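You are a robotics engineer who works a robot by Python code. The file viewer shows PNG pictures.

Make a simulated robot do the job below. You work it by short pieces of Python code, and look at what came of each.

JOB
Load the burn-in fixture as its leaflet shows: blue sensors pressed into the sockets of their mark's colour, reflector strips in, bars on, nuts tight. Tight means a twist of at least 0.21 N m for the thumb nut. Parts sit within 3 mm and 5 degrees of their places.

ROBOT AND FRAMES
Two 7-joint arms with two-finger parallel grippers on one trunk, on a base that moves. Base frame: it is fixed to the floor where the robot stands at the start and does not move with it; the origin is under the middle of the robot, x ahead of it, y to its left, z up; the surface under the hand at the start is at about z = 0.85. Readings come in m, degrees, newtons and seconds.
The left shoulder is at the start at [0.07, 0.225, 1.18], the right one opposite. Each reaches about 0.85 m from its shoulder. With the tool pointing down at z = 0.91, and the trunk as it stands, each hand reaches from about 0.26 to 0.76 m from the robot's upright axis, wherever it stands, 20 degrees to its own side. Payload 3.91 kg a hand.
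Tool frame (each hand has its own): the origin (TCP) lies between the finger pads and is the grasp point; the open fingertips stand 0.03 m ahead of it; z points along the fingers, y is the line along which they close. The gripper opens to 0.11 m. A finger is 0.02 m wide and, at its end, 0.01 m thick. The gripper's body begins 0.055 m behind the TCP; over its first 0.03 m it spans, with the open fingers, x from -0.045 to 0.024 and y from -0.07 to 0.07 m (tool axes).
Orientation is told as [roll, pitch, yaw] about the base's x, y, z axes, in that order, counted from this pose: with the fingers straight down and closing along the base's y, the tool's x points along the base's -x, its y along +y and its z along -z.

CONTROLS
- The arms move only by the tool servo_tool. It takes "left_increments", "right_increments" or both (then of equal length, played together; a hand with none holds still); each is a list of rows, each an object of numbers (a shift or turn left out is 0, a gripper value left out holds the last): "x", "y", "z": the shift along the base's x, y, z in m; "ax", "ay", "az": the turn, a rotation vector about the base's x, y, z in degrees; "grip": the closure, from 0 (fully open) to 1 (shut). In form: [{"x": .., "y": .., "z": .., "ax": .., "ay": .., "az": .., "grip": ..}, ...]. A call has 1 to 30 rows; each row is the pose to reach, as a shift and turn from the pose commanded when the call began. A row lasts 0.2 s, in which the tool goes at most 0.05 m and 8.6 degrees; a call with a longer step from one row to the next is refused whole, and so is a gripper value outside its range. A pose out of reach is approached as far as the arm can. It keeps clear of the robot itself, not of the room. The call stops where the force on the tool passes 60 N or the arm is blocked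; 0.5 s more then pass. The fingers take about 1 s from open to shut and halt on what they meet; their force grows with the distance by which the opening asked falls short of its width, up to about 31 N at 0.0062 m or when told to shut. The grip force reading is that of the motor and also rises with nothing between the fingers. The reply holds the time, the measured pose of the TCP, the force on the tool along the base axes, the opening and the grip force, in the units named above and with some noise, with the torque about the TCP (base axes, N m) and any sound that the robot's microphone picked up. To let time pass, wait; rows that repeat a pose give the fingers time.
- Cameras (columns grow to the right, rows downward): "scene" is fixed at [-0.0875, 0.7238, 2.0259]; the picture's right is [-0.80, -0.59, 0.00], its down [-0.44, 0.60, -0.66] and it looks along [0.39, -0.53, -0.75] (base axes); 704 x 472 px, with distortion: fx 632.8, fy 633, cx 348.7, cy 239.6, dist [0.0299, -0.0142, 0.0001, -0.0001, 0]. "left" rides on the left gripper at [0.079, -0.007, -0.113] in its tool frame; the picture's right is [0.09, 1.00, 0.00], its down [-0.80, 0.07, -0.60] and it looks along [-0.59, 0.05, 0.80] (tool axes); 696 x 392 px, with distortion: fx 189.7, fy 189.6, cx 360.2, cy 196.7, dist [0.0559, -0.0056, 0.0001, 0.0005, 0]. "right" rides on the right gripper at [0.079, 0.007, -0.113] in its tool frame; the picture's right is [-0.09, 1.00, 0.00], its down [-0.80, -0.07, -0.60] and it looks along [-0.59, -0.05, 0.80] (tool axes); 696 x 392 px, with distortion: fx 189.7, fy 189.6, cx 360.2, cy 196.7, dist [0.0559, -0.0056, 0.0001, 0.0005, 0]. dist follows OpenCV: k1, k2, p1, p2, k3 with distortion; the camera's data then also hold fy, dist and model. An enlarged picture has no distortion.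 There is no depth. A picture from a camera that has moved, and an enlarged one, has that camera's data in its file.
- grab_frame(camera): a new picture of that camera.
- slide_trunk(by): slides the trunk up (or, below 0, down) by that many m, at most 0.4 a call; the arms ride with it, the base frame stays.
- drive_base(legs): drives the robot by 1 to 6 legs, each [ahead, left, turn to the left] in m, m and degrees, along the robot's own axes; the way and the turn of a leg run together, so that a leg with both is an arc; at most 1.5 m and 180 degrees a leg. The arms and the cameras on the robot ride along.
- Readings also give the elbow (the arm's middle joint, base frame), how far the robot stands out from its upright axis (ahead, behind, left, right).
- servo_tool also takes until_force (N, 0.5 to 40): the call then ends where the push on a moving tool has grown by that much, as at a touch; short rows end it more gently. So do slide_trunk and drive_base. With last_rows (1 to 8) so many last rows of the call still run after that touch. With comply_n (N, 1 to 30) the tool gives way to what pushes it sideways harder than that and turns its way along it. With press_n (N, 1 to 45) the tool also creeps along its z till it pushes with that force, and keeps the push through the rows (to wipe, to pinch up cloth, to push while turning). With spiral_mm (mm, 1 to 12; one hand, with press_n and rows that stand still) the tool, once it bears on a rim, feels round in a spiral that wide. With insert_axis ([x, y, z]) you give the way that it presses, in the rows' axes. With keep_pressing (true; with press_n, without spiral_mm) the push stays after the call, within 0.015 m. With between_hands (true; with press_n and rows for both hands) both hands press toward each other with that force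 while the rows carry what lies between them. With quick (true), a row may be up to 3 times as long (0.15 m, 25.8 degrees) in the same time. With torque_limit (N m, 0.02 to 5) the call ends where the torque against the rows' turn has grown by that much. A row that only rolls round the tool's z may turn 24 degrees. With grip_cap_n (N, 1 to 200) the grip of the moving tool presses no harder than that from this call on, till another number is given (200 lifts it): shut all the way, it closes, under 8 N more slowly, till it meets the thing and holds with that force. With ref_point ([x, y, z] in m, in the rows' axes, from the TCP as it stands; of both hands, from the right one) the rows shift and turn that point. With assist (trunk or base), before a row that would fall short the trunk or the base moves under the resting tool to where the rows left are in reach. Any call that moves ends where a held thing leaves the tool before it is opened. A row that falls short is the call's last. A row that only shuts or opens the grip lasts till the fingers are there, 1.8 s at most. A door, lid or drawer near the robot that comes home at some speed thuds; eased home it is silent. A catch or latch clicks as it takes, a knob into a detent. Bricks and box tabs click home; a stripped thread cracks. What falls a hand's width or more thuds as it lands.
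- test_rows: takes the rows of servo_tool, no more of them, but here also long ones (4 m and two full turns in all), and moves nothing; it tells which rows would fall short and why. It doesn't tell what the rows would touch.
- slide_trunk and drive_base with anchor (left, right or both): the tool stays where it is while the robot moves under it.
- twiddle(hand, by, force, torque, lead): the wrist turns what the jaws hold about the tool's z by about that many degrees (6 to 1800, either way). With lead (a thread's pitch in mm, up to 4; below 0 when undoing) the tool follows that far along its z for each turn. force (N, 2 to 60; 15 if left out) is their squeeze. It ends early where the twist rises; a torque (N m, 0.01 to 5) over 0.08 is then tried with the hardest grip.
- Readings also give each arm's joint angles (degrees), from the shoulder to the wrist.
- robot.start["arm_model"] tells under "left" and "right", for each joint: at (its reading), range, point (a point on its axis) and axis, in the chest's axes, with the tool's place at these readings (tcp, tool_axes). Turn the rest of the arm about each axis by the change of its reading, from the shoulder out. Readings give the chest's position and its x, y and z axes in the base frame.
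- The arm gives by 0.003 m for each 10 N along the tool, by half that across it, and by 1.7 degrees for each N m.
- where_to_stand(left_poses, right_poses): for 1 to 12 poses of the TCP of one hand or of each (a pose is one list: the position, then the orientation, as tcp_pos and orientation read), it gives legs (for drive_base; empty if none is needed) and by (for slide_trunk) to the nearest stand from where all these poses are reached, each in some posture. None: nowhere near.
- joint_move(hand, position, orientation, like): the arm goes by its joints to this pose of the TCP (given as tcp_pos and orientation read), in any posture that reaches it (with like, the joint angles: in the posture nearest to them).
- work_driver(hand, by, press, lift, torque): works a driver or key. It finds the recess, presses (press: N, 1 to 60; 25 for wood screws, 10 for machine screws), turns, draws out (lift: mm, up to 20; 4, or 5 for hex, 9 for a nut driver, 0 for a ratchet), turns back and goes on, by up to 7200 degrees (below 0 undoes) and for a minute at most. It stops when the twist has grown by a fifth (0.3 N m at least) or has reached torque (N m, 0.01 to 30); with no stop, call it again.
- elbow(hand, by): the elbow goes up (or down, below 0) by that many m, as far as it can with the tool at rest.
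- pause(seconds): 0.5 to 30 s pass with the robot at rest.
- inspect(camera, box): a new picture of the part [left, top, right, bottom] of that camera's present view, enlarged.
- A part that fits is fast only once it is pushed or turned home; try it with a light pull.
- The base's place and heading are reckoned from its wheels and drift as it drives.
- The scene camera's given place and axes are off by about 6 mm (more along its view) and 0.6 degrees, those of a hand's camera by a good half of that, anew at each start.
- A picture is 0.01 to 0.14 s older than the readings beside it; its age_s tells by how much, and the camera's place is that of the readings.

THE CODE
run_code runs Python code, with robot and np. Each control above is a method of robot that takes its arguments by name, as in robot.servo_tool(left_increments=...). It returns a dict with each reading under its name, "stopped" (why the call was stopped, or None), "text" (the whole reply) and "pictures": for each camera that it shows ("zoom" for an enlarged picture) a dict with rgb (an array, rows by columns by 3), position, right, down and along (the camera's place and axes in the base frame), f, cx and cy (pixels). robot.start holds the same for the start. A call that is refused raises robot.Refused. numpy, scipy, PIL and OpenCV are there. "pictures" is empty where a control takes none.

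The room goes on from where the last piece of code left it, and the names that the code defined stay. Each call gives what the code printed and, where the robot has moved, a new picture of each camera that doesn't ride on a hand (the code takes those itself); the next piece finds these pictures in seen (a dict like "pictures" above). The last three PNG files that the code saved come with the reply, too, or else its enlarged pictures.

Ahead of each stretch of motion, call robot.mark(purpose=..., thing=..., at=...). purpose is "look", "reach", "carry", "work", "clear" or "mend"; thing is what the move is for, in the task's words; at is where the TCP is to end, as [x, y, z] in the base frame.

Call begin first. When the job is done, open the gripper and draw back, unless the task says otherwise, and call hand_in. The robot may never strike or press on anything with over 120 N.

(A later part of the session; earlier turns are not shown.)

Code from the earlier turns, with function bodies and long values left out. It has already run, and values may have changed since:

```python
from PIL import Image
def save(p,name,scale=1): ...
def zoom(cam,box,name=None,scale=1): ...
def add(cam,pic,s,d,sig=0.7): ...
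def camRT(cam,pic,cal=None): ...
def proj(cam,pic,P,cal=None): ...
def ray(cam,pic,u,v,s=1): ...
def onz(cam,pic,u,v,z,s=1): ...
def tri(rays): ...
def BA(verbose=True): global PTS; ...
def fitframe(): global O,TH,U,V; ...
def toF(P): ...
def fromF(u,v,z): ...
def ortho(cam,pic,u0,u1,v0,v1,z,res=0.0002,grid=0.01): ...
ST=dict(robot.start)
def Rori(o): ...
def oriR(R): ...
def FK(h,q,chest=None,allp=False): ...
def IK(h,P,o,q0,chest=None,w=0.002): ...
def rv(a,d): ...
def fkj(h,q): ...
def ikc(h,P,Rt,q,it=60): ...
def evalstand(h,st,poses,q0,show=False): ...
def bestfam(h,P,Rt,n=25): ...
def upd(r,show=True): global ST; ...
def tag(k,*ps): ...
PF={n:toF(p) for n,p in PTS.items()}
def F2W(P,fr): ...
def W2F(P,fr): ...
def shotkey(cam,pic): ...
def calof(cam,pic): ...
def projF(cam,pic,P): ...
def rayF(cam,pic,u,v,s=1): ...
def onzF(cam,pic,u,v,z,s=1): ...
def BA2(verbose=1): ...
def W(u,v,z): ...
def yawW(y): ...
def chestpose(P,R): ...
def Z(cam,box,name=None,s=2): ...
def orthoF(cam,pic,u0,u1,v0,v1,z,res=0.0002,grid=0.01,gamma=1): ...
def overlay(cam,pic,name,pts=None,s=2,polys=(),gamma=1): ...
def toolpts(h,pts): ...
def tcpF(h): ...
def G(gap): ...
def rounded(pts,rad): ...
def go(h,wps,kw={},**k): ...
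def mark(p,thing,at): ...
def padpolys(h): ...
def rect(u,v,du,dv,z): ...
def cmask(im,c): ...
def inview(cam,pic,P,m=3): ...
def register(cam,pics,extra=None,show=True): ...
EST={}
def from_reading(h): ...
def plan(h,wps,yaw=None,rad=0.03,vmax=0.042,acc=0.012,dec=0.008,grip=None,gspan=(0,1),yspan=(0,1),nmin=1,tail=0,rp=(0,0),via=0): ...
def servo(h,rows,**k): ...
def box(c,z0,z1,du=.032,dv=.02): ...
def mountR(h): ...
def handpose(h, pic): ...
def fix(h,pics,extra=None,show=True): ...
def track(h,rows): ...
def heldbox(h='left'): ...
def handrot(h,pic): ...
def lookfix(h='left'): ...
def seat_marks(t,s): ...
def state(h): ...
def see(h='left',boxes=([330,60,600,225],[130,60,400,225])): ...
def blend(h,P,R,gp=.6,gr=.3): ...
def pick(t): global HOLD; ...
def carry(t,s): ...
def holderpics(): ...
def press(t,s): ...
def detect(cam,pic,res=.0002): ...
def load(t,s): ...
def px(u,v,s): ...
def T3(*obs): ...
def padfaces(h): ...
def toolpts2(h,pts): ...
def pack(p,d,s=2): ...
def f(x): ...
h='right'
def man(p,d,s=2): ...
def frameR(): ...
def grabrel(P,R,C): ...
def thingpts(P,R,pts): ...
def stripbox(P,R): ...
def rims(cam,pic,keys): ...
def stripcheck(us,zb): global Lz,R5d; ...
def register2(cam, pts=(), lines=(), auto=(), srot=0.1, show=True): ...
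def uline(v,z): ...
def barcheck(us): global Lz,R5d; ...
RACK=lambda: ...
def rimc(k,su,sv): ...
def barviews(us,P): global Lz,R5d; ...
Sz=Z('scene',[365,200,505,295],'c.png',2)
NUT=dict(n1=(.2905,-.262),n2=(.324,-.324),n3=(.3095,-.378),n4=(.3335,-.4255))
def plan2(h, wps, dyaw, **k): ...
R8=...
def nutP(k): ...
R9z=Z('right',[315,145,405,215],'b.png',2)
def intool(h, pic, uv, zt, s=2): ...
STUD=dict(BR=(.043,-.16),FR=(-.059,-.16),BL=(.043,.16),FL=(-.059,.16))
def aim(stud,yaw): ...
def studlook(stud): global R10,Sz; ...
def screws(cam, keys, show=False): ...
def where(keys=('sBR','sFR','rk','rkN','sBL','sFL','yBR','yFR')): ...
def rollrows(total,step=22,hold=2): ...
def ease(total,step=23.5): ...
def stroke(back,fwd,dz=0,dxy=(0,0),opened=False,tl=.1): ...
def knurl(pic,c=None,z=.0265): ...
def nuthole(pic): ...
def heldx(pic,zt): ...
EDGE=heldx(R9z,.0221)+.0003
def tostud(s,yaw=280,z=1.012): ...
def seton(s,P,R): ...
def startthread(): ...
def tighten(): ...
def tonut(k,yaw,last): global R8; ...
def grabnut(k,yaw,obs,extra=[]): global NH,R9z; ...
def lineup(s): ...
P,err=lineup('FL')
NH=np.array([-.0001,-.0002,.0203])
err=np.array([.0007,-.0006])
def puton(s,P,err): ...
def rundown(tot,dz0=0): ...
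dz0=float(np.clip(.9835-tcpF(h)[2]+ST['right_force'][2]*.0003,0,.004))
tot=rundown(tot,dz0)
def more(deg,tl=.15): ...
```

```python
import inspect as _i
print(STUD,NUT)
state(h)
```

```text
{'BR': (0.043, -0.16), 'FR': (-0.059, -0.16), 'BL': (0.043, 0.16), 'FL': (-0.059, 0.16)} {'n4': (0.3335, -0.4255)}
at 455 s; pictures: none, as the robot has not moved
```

```python
print(state(h)); print(ST['right_joint angles']); print(ST['text'])
a=Z('right',[300,130,420,225],'a.png',1)
```

```text
t 455.4 right tcp [-58.1 160.  980.7] rp [0.3 0.4] yaw 172.4 F [-0.2 -1.4  0.9] M [ 0.08 -0.01  0.2 ] gap 0.0267 gf 30.8 | 
[72.6, -0.9, -93.8, 58.7, -78.1, -13.4, 16.9]
time: 455.4
left_tcp_pos: [0.0982, 0.1809, 1.0304]
left_orientation: [0.3, 0.0, -157.4]
left_force: [0.1, 0.0, 0.6]
left_mean force: [0.27, -0.15, 0.31]
left_moment: [-0.02, 0.0, 0.0]
left_finger_gap: 0.0288
left_grasp_force: 0.0
left_joint angles: [109.5, 85.1, -133.3, 124.0, -68.7, -11.7, -54.1]
left_elbow: [-0.1633, 0.2561, 1.4012]
right_tcp_pos: [0.3751, -0.0378, 0.9807]
right_orientation: [0.3, 0.4, 154.6]
right_force: [-0.6, -1.3, 0.9]
right_mean force: [-0.1, -1.81, -0.41]
right_moment: [0.07, -0.03, 0.2]
right_finger_gap: 0.0267
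right_grasp_force: 30.8
right_joint angles: [72.6, -0.9, -93.8, 58.7, -78.1, -13.4, 16.9]
right_elbow: [0.3399, -0.3156, 1.3066]
right joints allow a turn about the tool's z of: [160.0, -220.0]
trunk travel left (down, up): [-0.893, 0.047]
robot x, y, heading: [-0.0642, -0.2687, 22.9]
stands out: [0.569, 0.265, 0.595, 0.279]
chest position: [-0.0609, -0.2652, 1.3991]
chest axes: [[0.9227, 0.3854, -0.0036], [-0.3854, 0.9227, -0.0017], [0.0027, 0.003, 1.0]]
at 455 s; pictures: a.png
```

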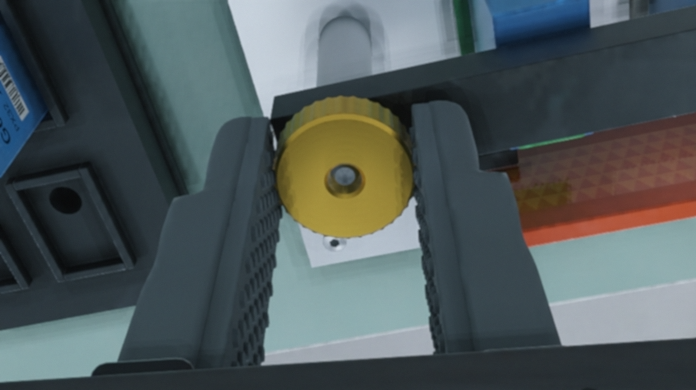

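```python
Rt,T=nuthole(a)
for zt in (.022,.023,.024):
    print(zt,heldx(a,zt)-EDGE)
print(NH,EDGE, EST[h])
res=where()
if res: print(np.round(res[0]*1000,1))
```

```text
0.022 -0.0008500000000000157
0.023 -0.0015000000000000343
0.024 -0.0022000000000000543
[-0.0001 -0.0002  0.0203] -0.013599999999999826 [-0.0579  0.1608  0.9805]
   screws 2
seen [-57.8 159.7 980.5] vs tracked [ 0.1 -1.2 -0. ] [  0.37   0.48 172.46] res [-0.6  0.4  0.4 -0.3]
   nut [-57.7 159.7 960.2]
[-57.8 159.7 980.5]
at 455 s; pictures: 731_zoom.png, 732_zoom.png, 733_zoom.png
```

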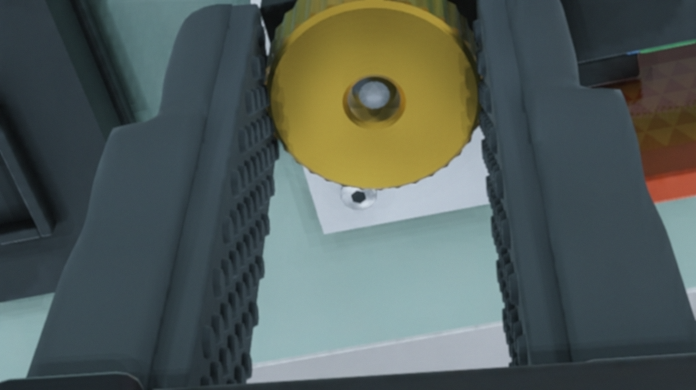

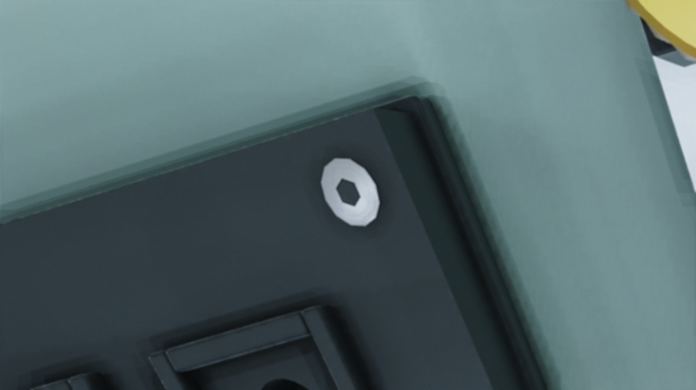

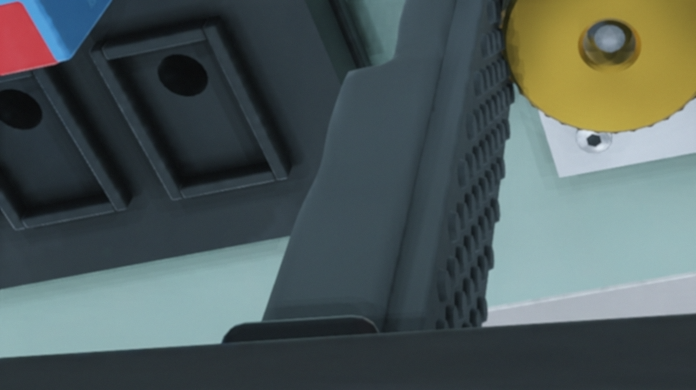

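```python
mark('work','tighten the thumb nut',(-.059,.16,.9783))
d=W(-.0012,0,0)-W(0,0,0)
rows=[dict(grip=G(.034)),dict(az=10.,x=float(d[0]*.5),y=float(d[1]*.5),z=-.0012,grip=G(.034)),dict(az=20.,x=float(d[0]),y=float(d[1]),z=-.0024,grip=G(.034))]
rows+=[dict(rows[-1],grip=1.0)]
r=upd(robot.servo_tool(right_increments=rows,grip_cap_n=200),False); print(state(h))
a=Z('right',[315,145,405,215])
M0=ST['right_moment'][2]; y0=ST['right_orientation'][2]
rows=[dict(az=-2.*i,z=-2.*i/360*.001) for i in range(1,8)]
r=upd(robot.servo_tool(right_increments=rows,torque_limit=float(.36-M0)),False); print('M0',M0,'turn',round((y0-ST['right_orientation'][2]+180)%360-180,1),state(h),ST['right_joint angles'])
b=Z('right',[315,145,405,215]); im=np.vstack([np.repeat(knurl(p,np.zeros(2)),2,0) for p in(a,b)]).astype(float); Image.fromarray(np.clip((im-20)*2,0,255).astype(np.uint8)).save('c.png')
Image.fromarray(np.vstack([a['rgb'],b['rgb']]).astype(np.uint8)).save('b.png')
```

```text
t 457.6 right tcp [-59.2 159.6 979.1] rp [0.5 0.2] yaw 191.8 F [-0.3 -1.1 -0.7] M [-0.26 -0.04 -0.07] gap 0.0263 gf 30.8 | 
M0 -0.07 turn 6.1 t 459.6 right tcp [-59.4 159.6 979.1] rp [0.5 0.2] yaw 185.7 F [-0.1 -1.6  0.9] M [ 0.01  0.04 -0.06] gap 0.0264 gf 30.9 | stopped in row 4 (right hand): the torque grew by the amount asked; the commanded pose is now the measured one [74.5, -1.2, -97.6, 59.5, -76.1, -10.0, 5.3]
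at 460 s; pictures: scene, c.png, b.png
```

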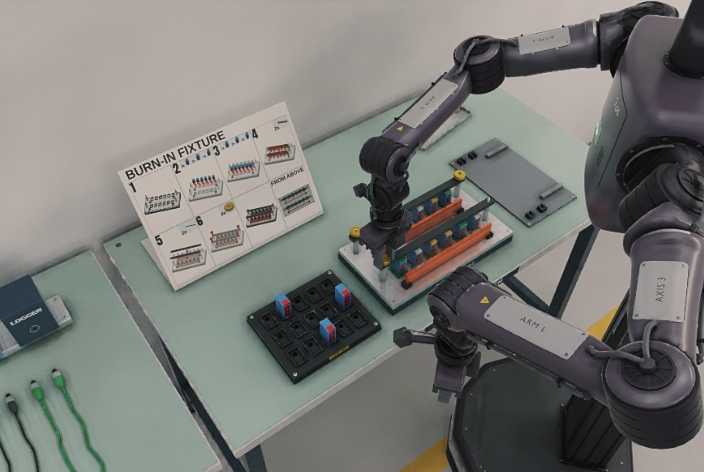

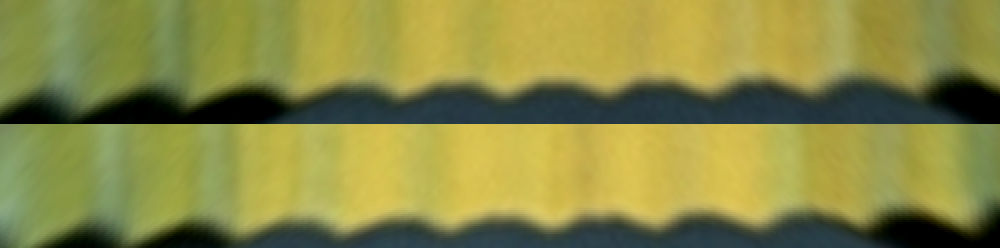

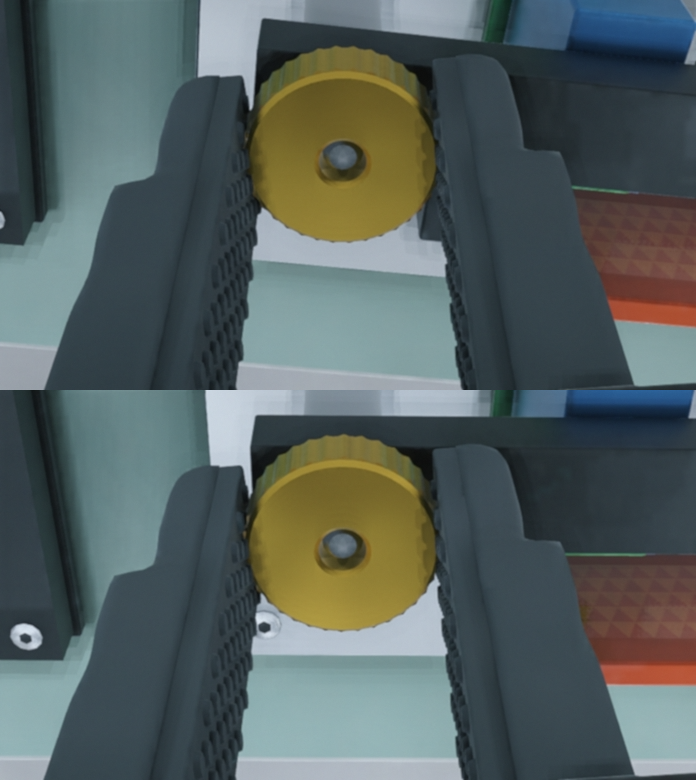

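```python
tonut('n4',280,'FL')
```

```text
t 460.3 right tcp [-59.1 161.1 978.6] rp [0.5 0.2] yaw 185.8 F [ 0.2 -0.   0. ] M [-0.04 -0.02 -0.01] gap 0.0344 gf 0.0 | 
24 {'x': 0.19526, 'y': -0.6773, 'z': -0.0441, 'ax': 0.33037, 'ay': 0.50628, 'az': 94.34484}
every row is in reach
t 466.1 right tcp [ 332.6 -425.1  935.7] rp [-0.3  0.2] yaw -79.8 F [0.  0.  1.3] M [0.03 0.02 0.03] gap 0.0344 gf 0.0 | 
[75.8, 61.8, -127.1, 41.1, -47.8, 29.8, -156.4]
at 466 s; pictures: scene, a.png
```

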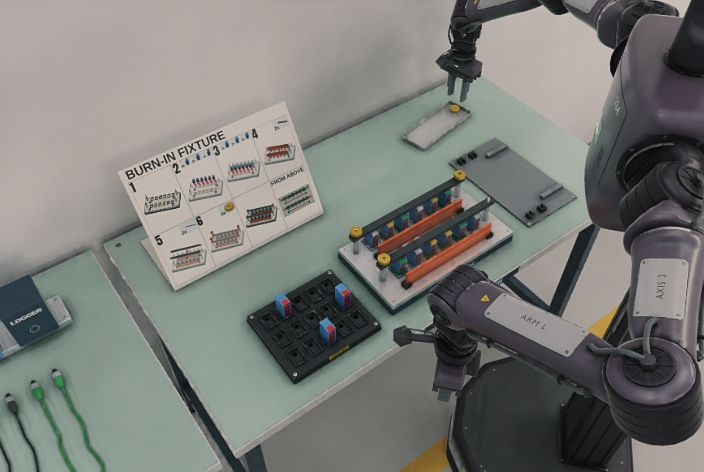

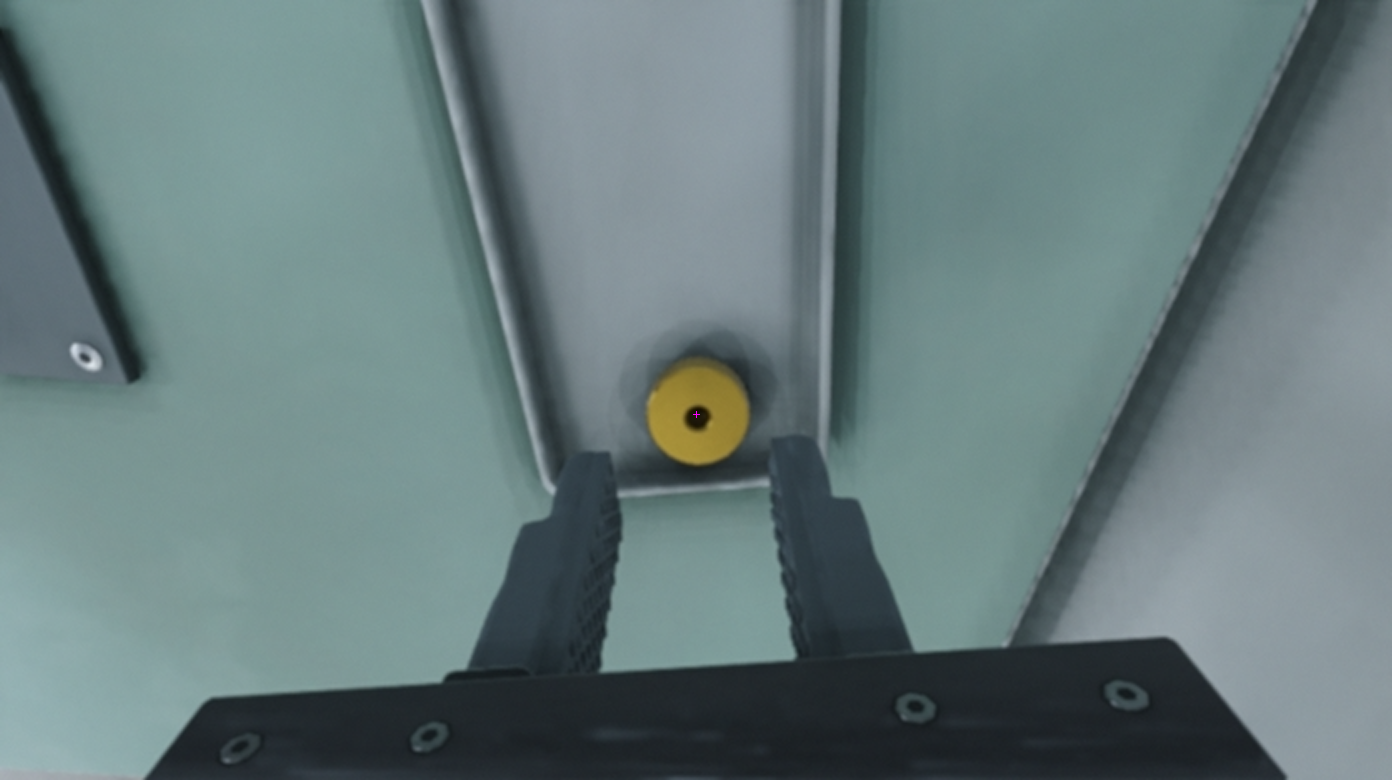

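```python
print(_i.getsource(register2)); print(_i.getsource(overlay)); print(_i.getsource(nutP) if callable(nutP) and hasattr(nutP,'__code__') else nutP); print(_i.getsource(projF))
print(projF(h,R8,nutP('n4')), projF(h,R8,PF['rkR']), PF['rkR'])
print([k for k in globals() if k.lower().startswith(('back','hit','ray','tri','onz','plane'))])
```

```text
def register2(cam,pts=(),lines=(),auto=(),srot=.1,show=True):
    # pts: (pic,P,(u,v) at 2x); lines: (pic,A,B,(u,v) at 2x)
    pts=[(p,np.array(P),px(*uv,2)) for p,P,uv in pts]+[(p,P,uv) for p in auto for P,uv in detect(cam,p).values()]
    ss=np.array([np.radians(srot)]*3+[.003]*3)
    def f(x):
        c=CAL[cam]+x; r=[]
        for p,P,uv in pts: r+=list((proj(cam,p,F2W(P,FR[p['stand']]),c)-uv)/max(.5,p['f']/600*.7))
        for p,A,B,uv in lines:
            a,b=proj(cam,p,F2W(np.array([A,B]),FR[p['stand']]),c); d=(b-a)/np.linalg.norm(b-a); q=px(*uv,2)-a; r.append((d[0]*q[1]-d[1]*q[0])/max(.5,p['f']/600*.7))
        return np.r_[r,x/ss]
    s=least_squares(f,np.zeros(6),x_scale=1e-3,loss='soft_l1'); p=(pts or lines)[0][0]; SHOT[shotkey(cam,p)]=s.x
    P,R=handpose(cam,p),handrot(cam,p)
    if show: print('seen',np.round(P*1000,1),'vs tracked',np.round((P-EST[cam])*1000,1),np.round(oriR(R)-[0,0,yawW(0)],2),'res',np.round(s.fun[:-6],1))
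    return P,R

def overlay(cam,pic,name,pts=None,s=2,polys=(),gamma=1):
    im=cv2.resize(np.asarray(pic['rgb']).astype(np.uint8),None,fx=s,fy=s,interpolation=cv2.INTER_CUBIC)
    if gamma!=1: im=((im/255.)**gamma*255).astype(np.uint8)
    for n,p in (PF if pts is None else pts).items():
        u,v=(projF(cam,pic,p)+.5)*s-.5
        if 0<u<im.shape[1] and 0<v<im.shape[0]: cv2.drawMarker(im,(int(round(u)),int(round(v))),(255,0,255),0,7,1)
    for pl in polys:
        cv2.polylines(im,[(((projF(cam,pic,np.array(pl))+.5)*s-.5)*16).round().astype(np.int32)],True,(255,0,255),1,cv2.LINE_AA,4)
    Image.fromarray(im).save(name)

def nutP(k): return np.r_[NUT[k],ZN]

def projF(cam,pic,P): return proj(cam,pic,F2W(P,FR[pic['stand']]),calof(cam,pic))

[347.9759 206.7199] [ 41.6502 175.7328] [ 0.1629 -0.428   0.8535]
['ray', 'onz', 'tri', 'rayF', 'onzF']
at 466 s; pictures: none, as the robot has not moved
```

```python
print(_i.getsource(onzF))
P,R=register2(h,[(R8,nutP('n4'),(697,417)),(R8,PF['rkR'],(86,356))],srot=.12)
for nm,uv,zs in [('rim in',(818,415),(.862,.866,.870)),('rim out',(832,415),(.862,.866,.87)),('foot',(793,390),(.852,)),('end rim',(697,484),(.862,.866,.87))]:
    for z in zs:
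        print(nm,z,np.round((onzF(h,R8,px(*uv,2),z)-nutP('n4'))*1000,1))
Z('right',[320,120,420,190],'a.png',2);
```

```text
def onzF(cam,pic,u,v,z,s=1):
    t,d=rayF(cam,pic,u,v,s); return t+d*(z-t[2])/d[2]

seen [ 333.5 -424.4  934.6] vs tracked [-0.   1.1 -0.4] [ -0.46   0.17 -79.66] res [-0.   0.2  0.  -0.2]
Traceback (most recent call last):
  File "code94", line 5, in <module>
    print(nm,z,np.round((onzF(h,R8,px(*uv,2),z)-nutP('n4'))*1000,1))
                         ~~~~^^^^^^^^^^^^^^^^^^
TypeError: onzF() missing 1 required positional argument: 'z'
at 466 s; pictures: none, as the robot has not moved
```

```python
for nm,uv,zs in [('rim in',(818,415),(.862,.866,.870)),('rim out',(832,415),(.862,.866,.87)),('foot',(793,390),(.852,)),('end rim',(697,484),(.862,.866,.87))]:
    for z in zs:
        print(nm,z,np.round((onzF(h,R8,*uv,z,2)-nutP('n4'))*1000,1))
Z('right',[320,120,420,190],'a.png',2);
```

```text
rim in 0.862 [33.5  3.  -2. ]
rim in 0.866 [32.6  4.6  2. ]
rim in 0.87 [31.8  6.2  6. ]
rim out 0.862 [37.3  3.3 -2. ]
rim out 0.866 [36.4  4.9  2. ]
rim out 0.87 [35.5  6.5  6. ]
foot 0.852 [ 27.    5.7 -12. ]
end rim 0.862 [  1.9 -21.7  -2. ]
end rim 0.866 [  1.8 -19.6   2. ]
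end rim 0.87 [  1.6 -17.4   6. ]
at 466 s; pictures: a.png
```

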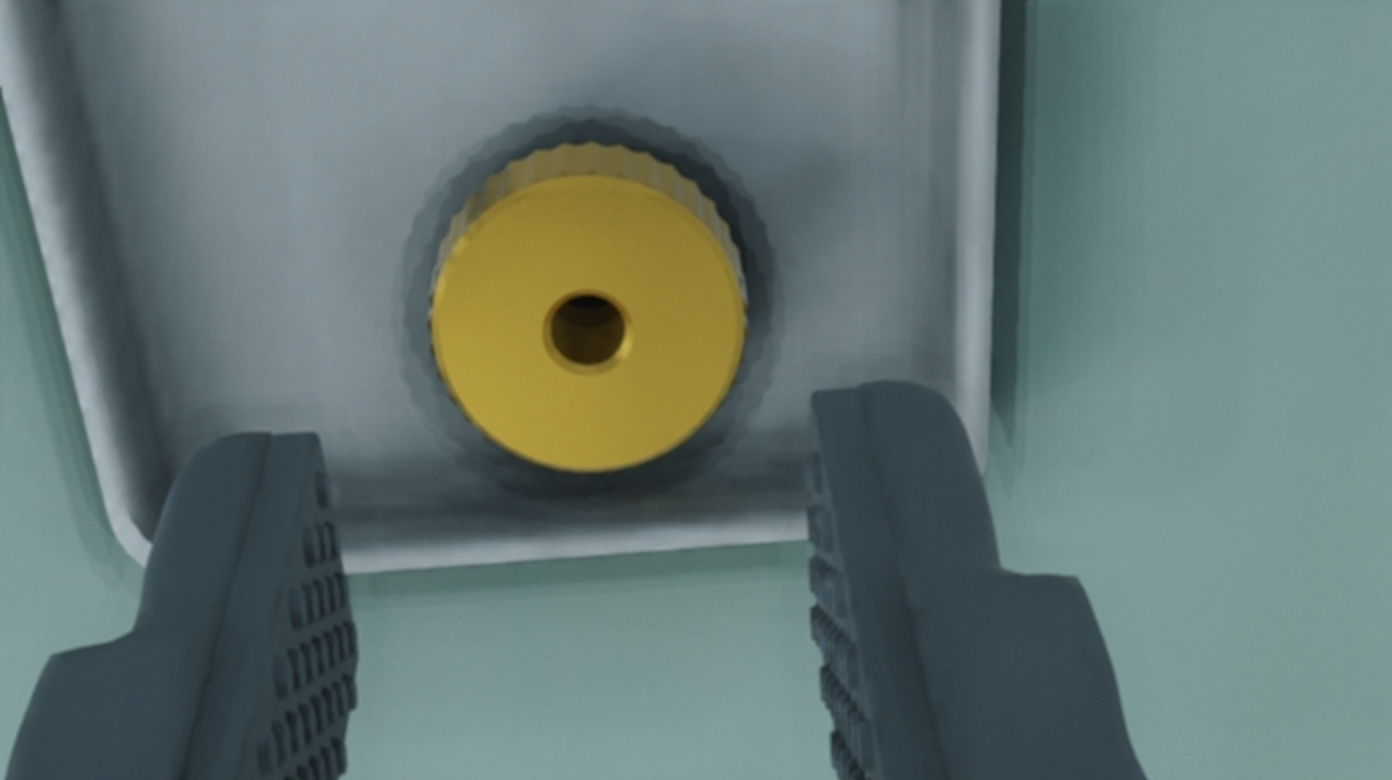

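```python
grabnut('n4',280,dict(n4=(697,417)),[(R8,PF['rkR'],(86,356))])
```

```text
seen [ 333.5 -424.4  934.6] vs tracked [-0.   1.1 -0.4] [ -0.46   0.17 -79.66] res [-0.   0.2  0.  -0.2]
t 468.3 right tcp [ 332.9 -426.   885.6] rp [-0.1 -0.1] yaw -79.8 F [0.4 0.2 0.1] M [-0.02  0.05  0.01] gap 0.0270 gf 30.9 | 
nut in hand [-0.0012 -0.0002  0.0221]
at 468 s; pictures: scene, c.png
```

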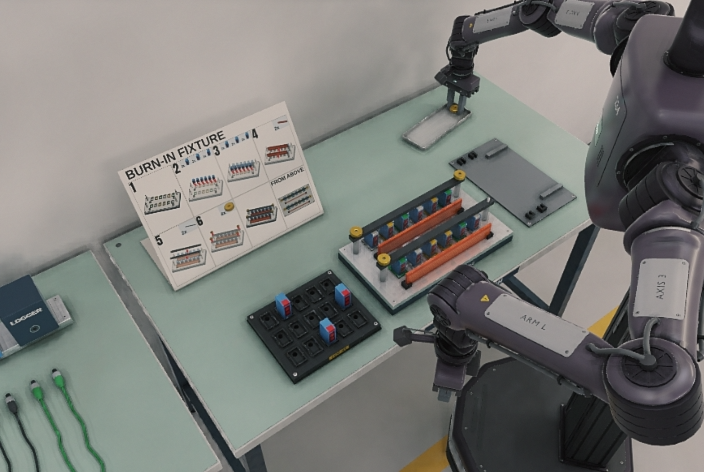

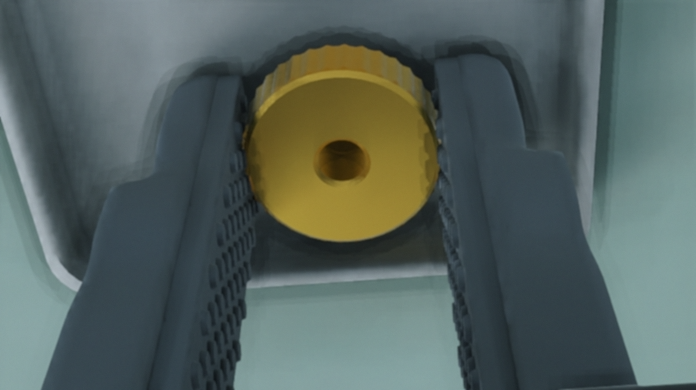

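```python
NH=np.array([heldx(R9z,.0215)-EDGE,-.0002,.0215]); print(NH)
tostud('FR',z=1.007)
res=where(); studlook('FR')
```

```text
[-0.0008 -0.0002  0.0215]
20
every row is in reach
t 473.4 right tcp [ -59.1 -160.4 1005.5] rp [ 0.  -0.2] yaw -79.8 F [-0.5 -0.3 -0.8] M [0.02 0.01 0.  ] gap 0.0270 gf 31.2 | 
[88.8, 54.6, -122.2, 131.6, -64.7, -21.9, -77.4]
   screws 2
seen [ -59.3 -159.2 1006.2] vs tracked [-0.4  0.  -0.8] [ -0.05  -0.17 -79.86] res [ 0.1 -0.3 -0.1  0.3]
   nut [ -59.4 -160.1  984.7]
at 473 s; pictures: scene, a.png, b.png
```

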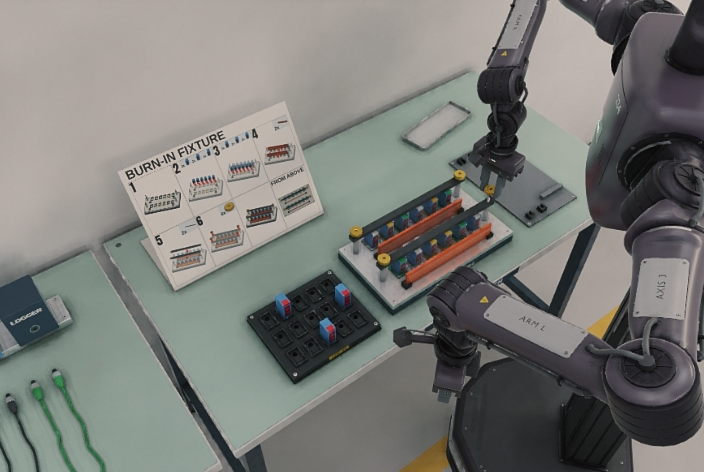

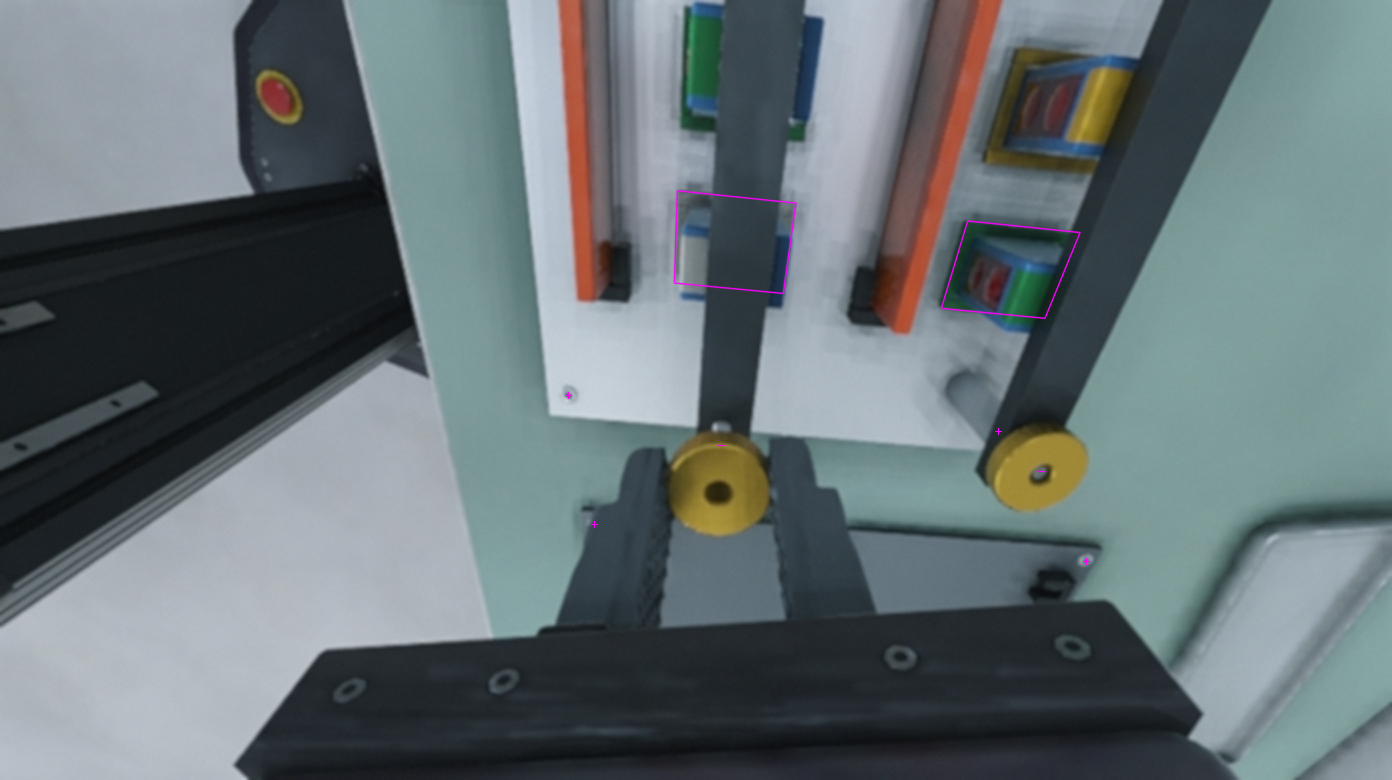

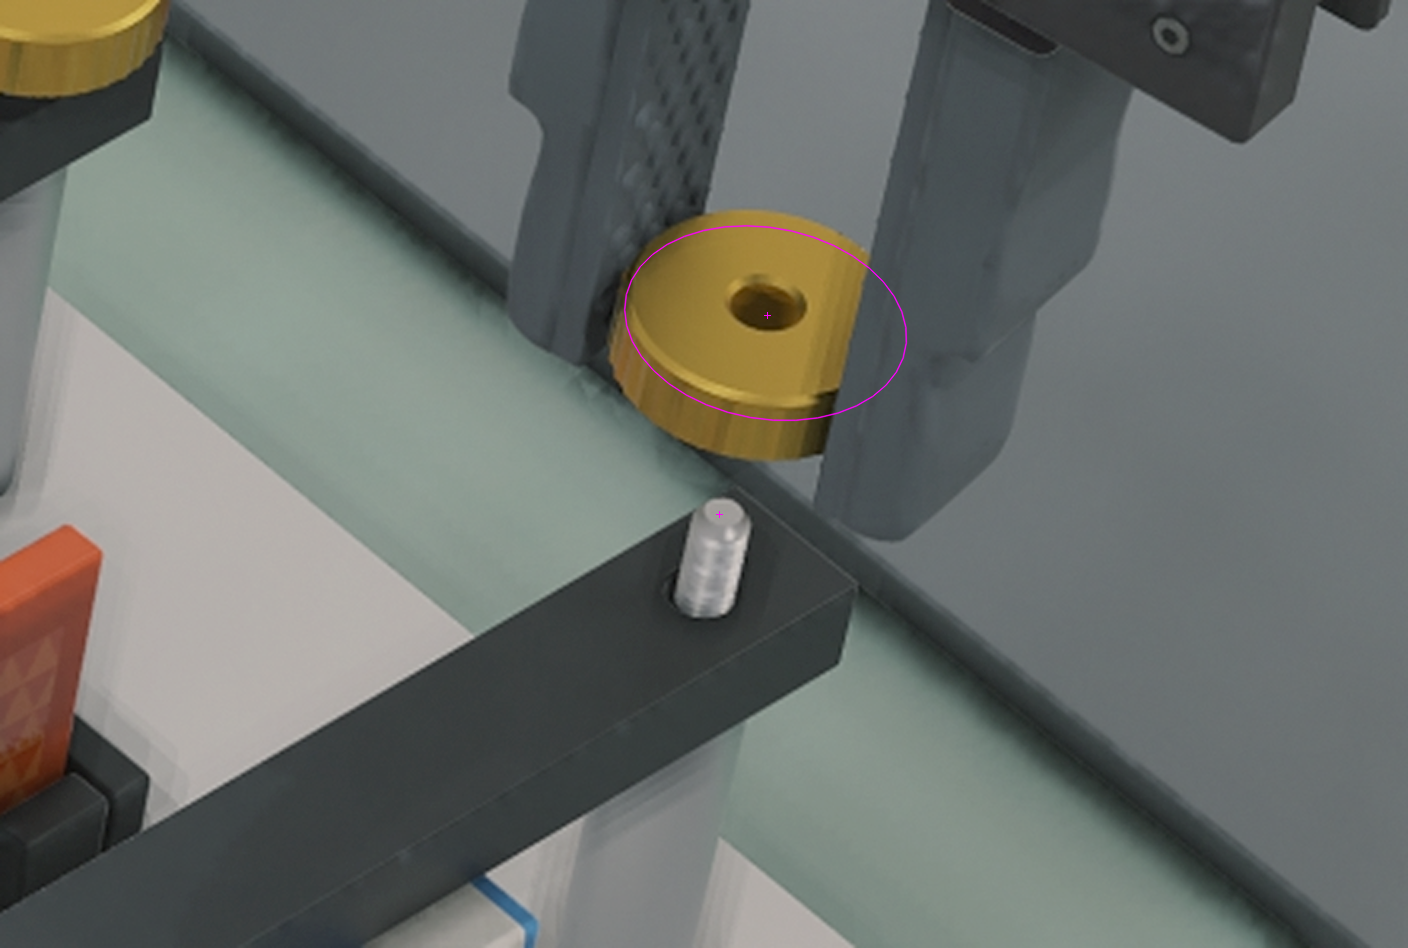

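```python
P,err=lineup('FR')
assert np.linalg.norm(err)<.0018
puton('FR',P,err)
studlook('FR'); Z('right',[315,145,405,215],'c.png',1); print(ST['right_joint angles'])
```

```text
screws 2
seen [ -59.3 -159.1 1006.2] vs tracked [-0.4  0.1 -0.8] [ -0.04  -0.17 -79.86] res [ 0.1 -0.3 -0.1  0.3]
   nut [ -59.4 -160.   984.7]
t 474.4 right tcp [ -57.  -160.2  992.5] rp [ 0.  -0.2] yaw -79.8 F [-0.3 -0.2 -0.9] M [-0.01 -0.01  0.02] gap 0.0270 gf 30.8 | 
   screws 2
seen [ -59.3 -159.4  992.1] vs tracked [-0.4 -0.2 -1.4] [  0.08  -0.2  -79.78] res [ 0.1 -0.4 -0.2  0.5]
   nut [ -59.3 -160.2  970.6]
   off [0.37 0.53]
t 474.9 right tcp [ -59.9 -159.5  992.4] rp [ 0.  -0.2] yaw -79.8 F [-0.3 -0.1  0. ] M [-0.04 -0.02  0.03] gap 0.0270 gf 30.7 | 
t 475.9 right tcp [ -58.  -160.1  989.9] rp [ 0.  -0.2] yaw -79.8 F [-0.1  0.2  4.5] M [-0.04  0.02 -0.02] gap 0.0270 gf 31.2 | 
   screws 2
seen [ -59.1 -158.5  989. ] vs tracked [-1.1  1.6 -0.9] [  0.01  -0.1  -79.83] res [ 0.1 -0.3 -0.2  0.4]
   nut [ -59.2 -159.4  967.5]
Traceback (most recent call last):
  File "code98", line 3, in <module>
    puton('FR',P,err)
    ~~~~~^^^^^^^^^^^^
  File "code85", line 6, in puton
    servo(h,[dict(az=0.)]*4,press_n=4); P,R=where(); assert P[2]-NH[2]<.9645
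                                                            ^^^^^^^^^^^^^^^^
AssertionError
at 476 s; pictures: scene, 774_zoom.png, 775_zoom.png, 776_zoom.png
```

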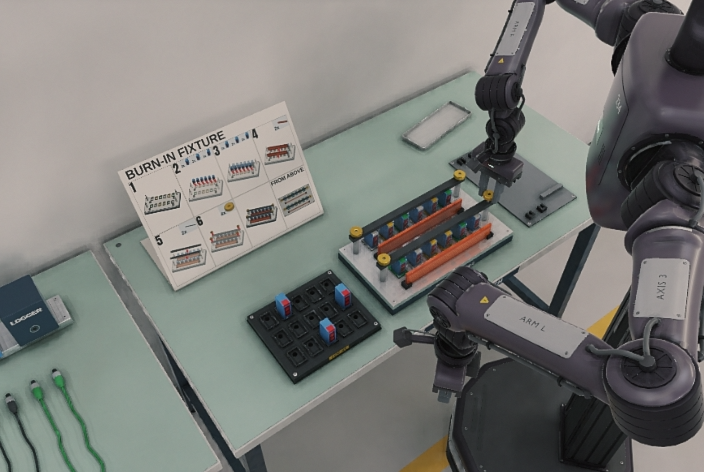

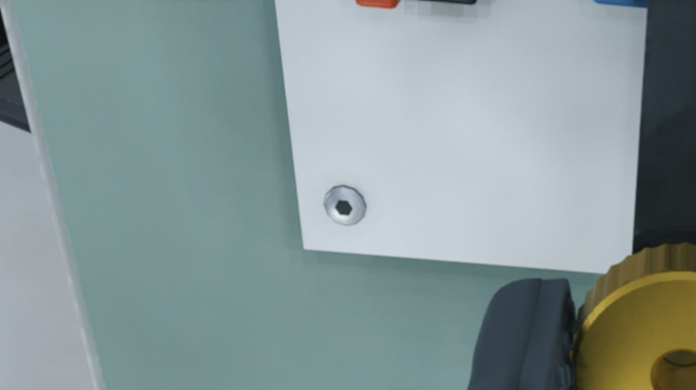

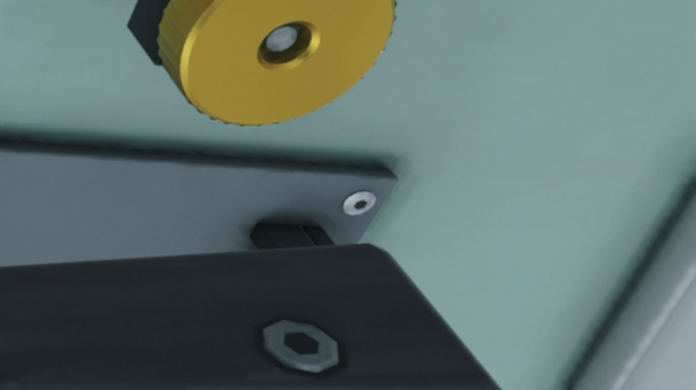

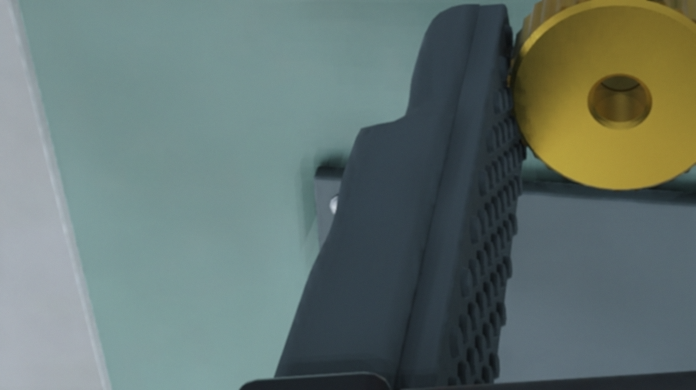

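```python
studlook('FR'); R9b=Z('right',[315,145,405,215],'c.png',2); print(ST['right_joint angles']); print(PF['tFR'],PF['tBR'],PF['tFL'],PF['tBL']); print(heldx(R9b,.0215)-EDGE)
print(ST['text'])
```

```text
[86.3, 53.7, -123.0, 129.1, -62.1, -23.7, -79.6]
[-0.059  -0.1597  0.956 ] [ 0.0429 -0.1597  0.9562] [-0.0591  0.1601  0.9561] [0.0428 0.1598 0.9561]
-0.0007500000000000128
time: 475.9
left_tcp_pos: [0.0979, 0.1801, 1.0299]
left_orientation: [0.3, 0.0, -157.4]
left_force: [0.0, -0.5, -0.1]
left_mean force: [-0.5, -0.52, 0.13]
left_moment: [-0.02, -0.01, 0.0]
left_finger_gap: 0.0288
left_grasp_force: 0.1
left_joint angles: [103.2, 85.1, -127.5, 123.3, -68.4, -12.0, -54.7]
left_elbow: [-0.1611, 0.255, 1.4001]
right_tcp_pos: [0.2776, -0.3427, 0.9899]
right_orientation: [0.0, -0.2, -97.6]
right_force: [0.0, 0.2, 4.5]
right_mean force: [-0.07, 0.12, 1.23]
right_moment: [-0.03, 0.03, -0.02]
right_finger_gap: 0.027
right_grasp_force: 31.2
right_joint angles: [86.3, 53.7, -123.0, 129.1, -62.1, -23.7, -79.6]
right_elbow: [0.3524, -0.5904, 1.3781]
right joints allow a turn about the tool's z of: [250.0, -100.0]
trunk travel left (down, up): [-0.898, 0.042]
robot x, y, heading: [-0.0642, -0.2687, 22.9]
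stands out: [0.426, 0.265, 0.593, 0.53]
chest position: [-0.0617, -0.2669, 1.4026]
chest axes: [[0.9227, 0.3856, -0.0027], [-0.3856, 0.9227, -0.0008], [0.0022, 0.0018, 1.0]]
at 476 s; pictures: a.png, b.png, c.png
```

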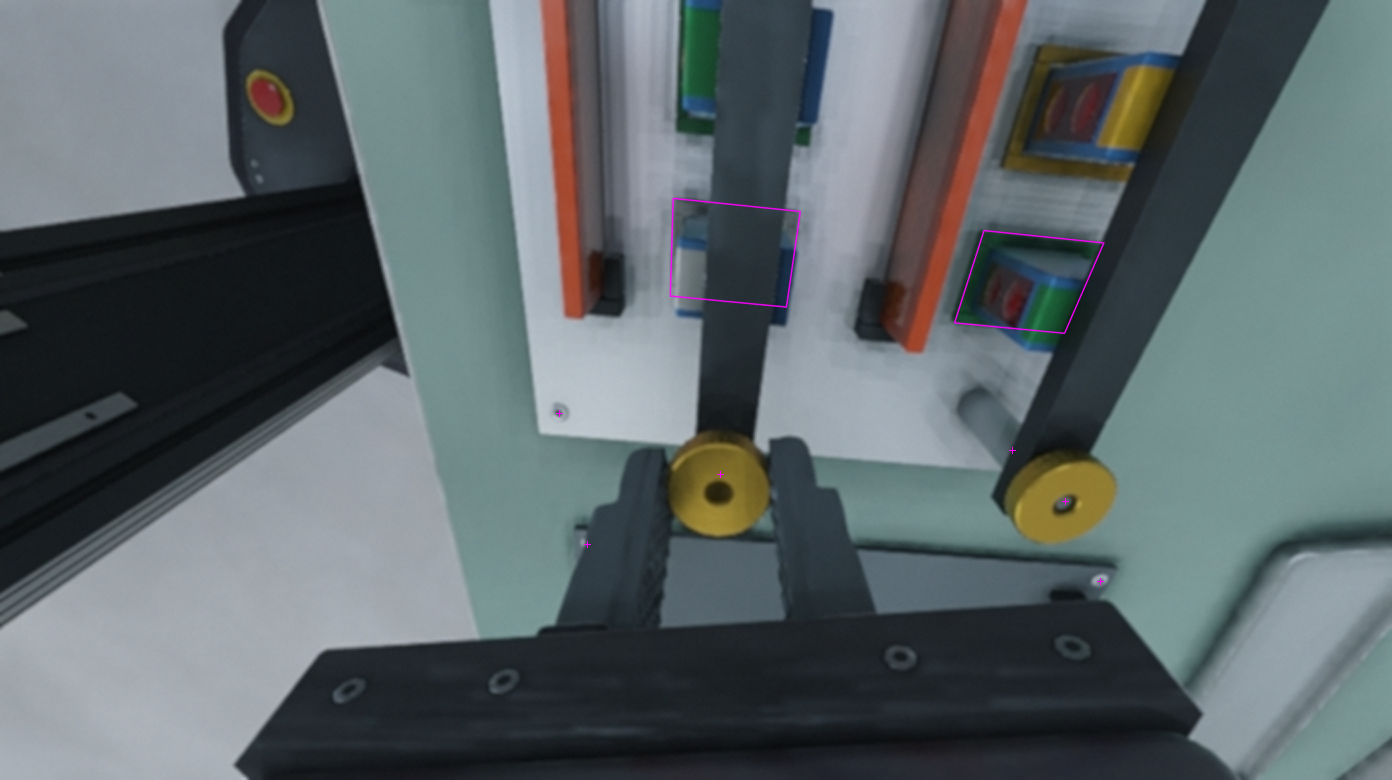

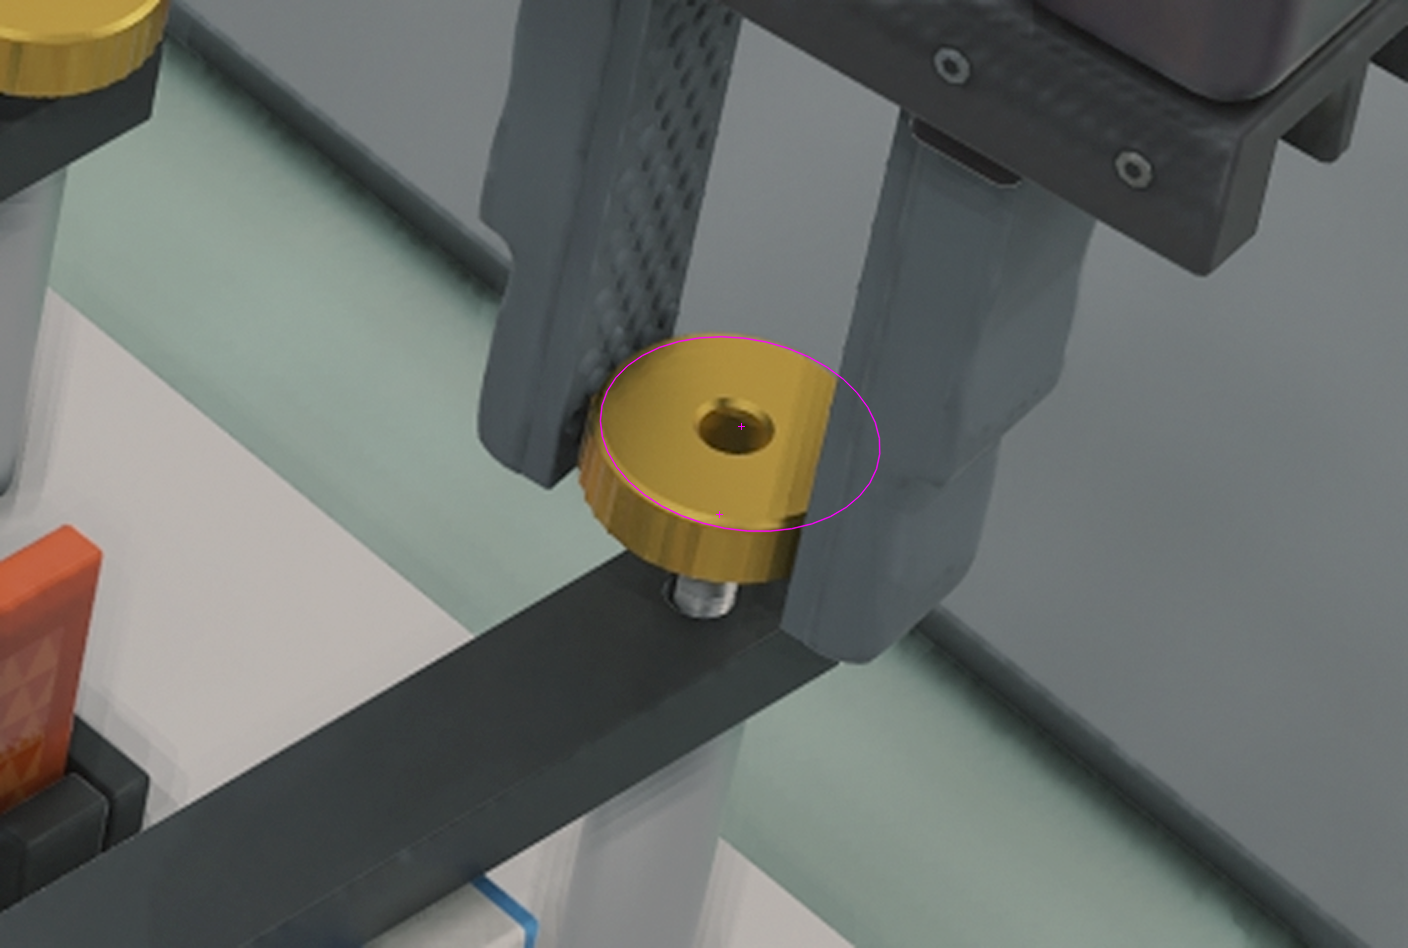

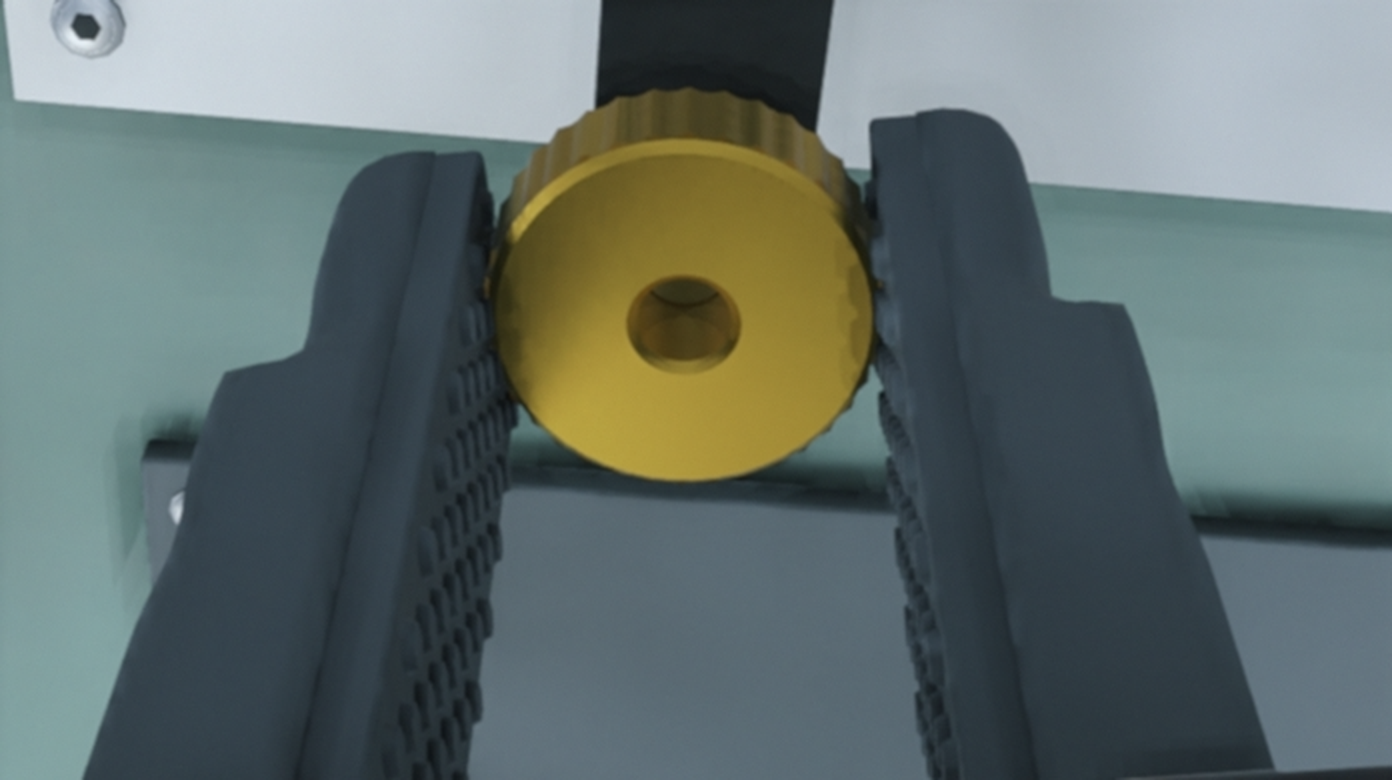

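```python
for z in (.967,.9675,.968,.9685):
    print(z,np.round((onzF('scene',Sz,735,426,z,2)-onzF('scene',Sz,721,512,.956,2))*1000,2))
print(np.round(onzF('scene',Sz,721,512,.956,2)*1000,2))
for i in range(3): where()
Rt,T=nuthole(R9b)
# hole centre on the top face in the tool frame
from scipy.optimize import least_squares as LS
for zt in (.021,.0215,.022):
    s=LS(lambda x: proj(h,R9b,T+np.array([x[0],x[1],zt])@Rt.T)-px(684,324,2),[0,0],x_scale=1e-3); print(zt,np.round(s.x*1000,2))
uv=projF('scene',dict(robot.grab_frame(camera='scene')['pictures']['scene'],stand=0),np.array([*STUD['FR'],.96]))
S2=Z('scene',[int(uv[0]-12),int(uv[1]-8),int(uv[0]+12),int(uv[1]+8)],'b.png',2)
```

```text
0.967 [ 1.14 -0.6  11.  ]
0.9675 [ 0.82 -0.18 11.5 ]
0.968 [ 0.51  0.25 12.  ]
0.9685 [ 0.19  0.67 12.5 ]
[ -58.89 -160.08  956.  ]
   screws 2
seen [ -59.2 -158.5  989. ] vs tracked [-1.2  1.6 -0.9] [  0.01  -0.1  -79.83] res [ 0.1 -0.3 -0.2  0.4]
   nut [ -59.2 -159.3  967.5]
   screws 2
seen [ -59.2 -158.5  989. ] vs tracked [-1.2  1.6 -0.9] [  0.01  -0.1  -79.83] res [ 0.1 -0.3 -0.2  0.4]
   nut [ -59.3 -159.3  967.5]
   screws 2
seen [ -59.2 -158.5  989. ] vs tracked [-1.1  1.6 -0.9] [  0.01  -0.1  -79.83] res [ 0.1 -0.3 -0.2  0.4]
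   nut [ -59.2 -159.3  967.5]
0.021 [-0.45 -0.29]
0.0215 [-0.74 -0.32]
0.022 [-1.03 -0.35]
at 476 s; pictures: b.png
```

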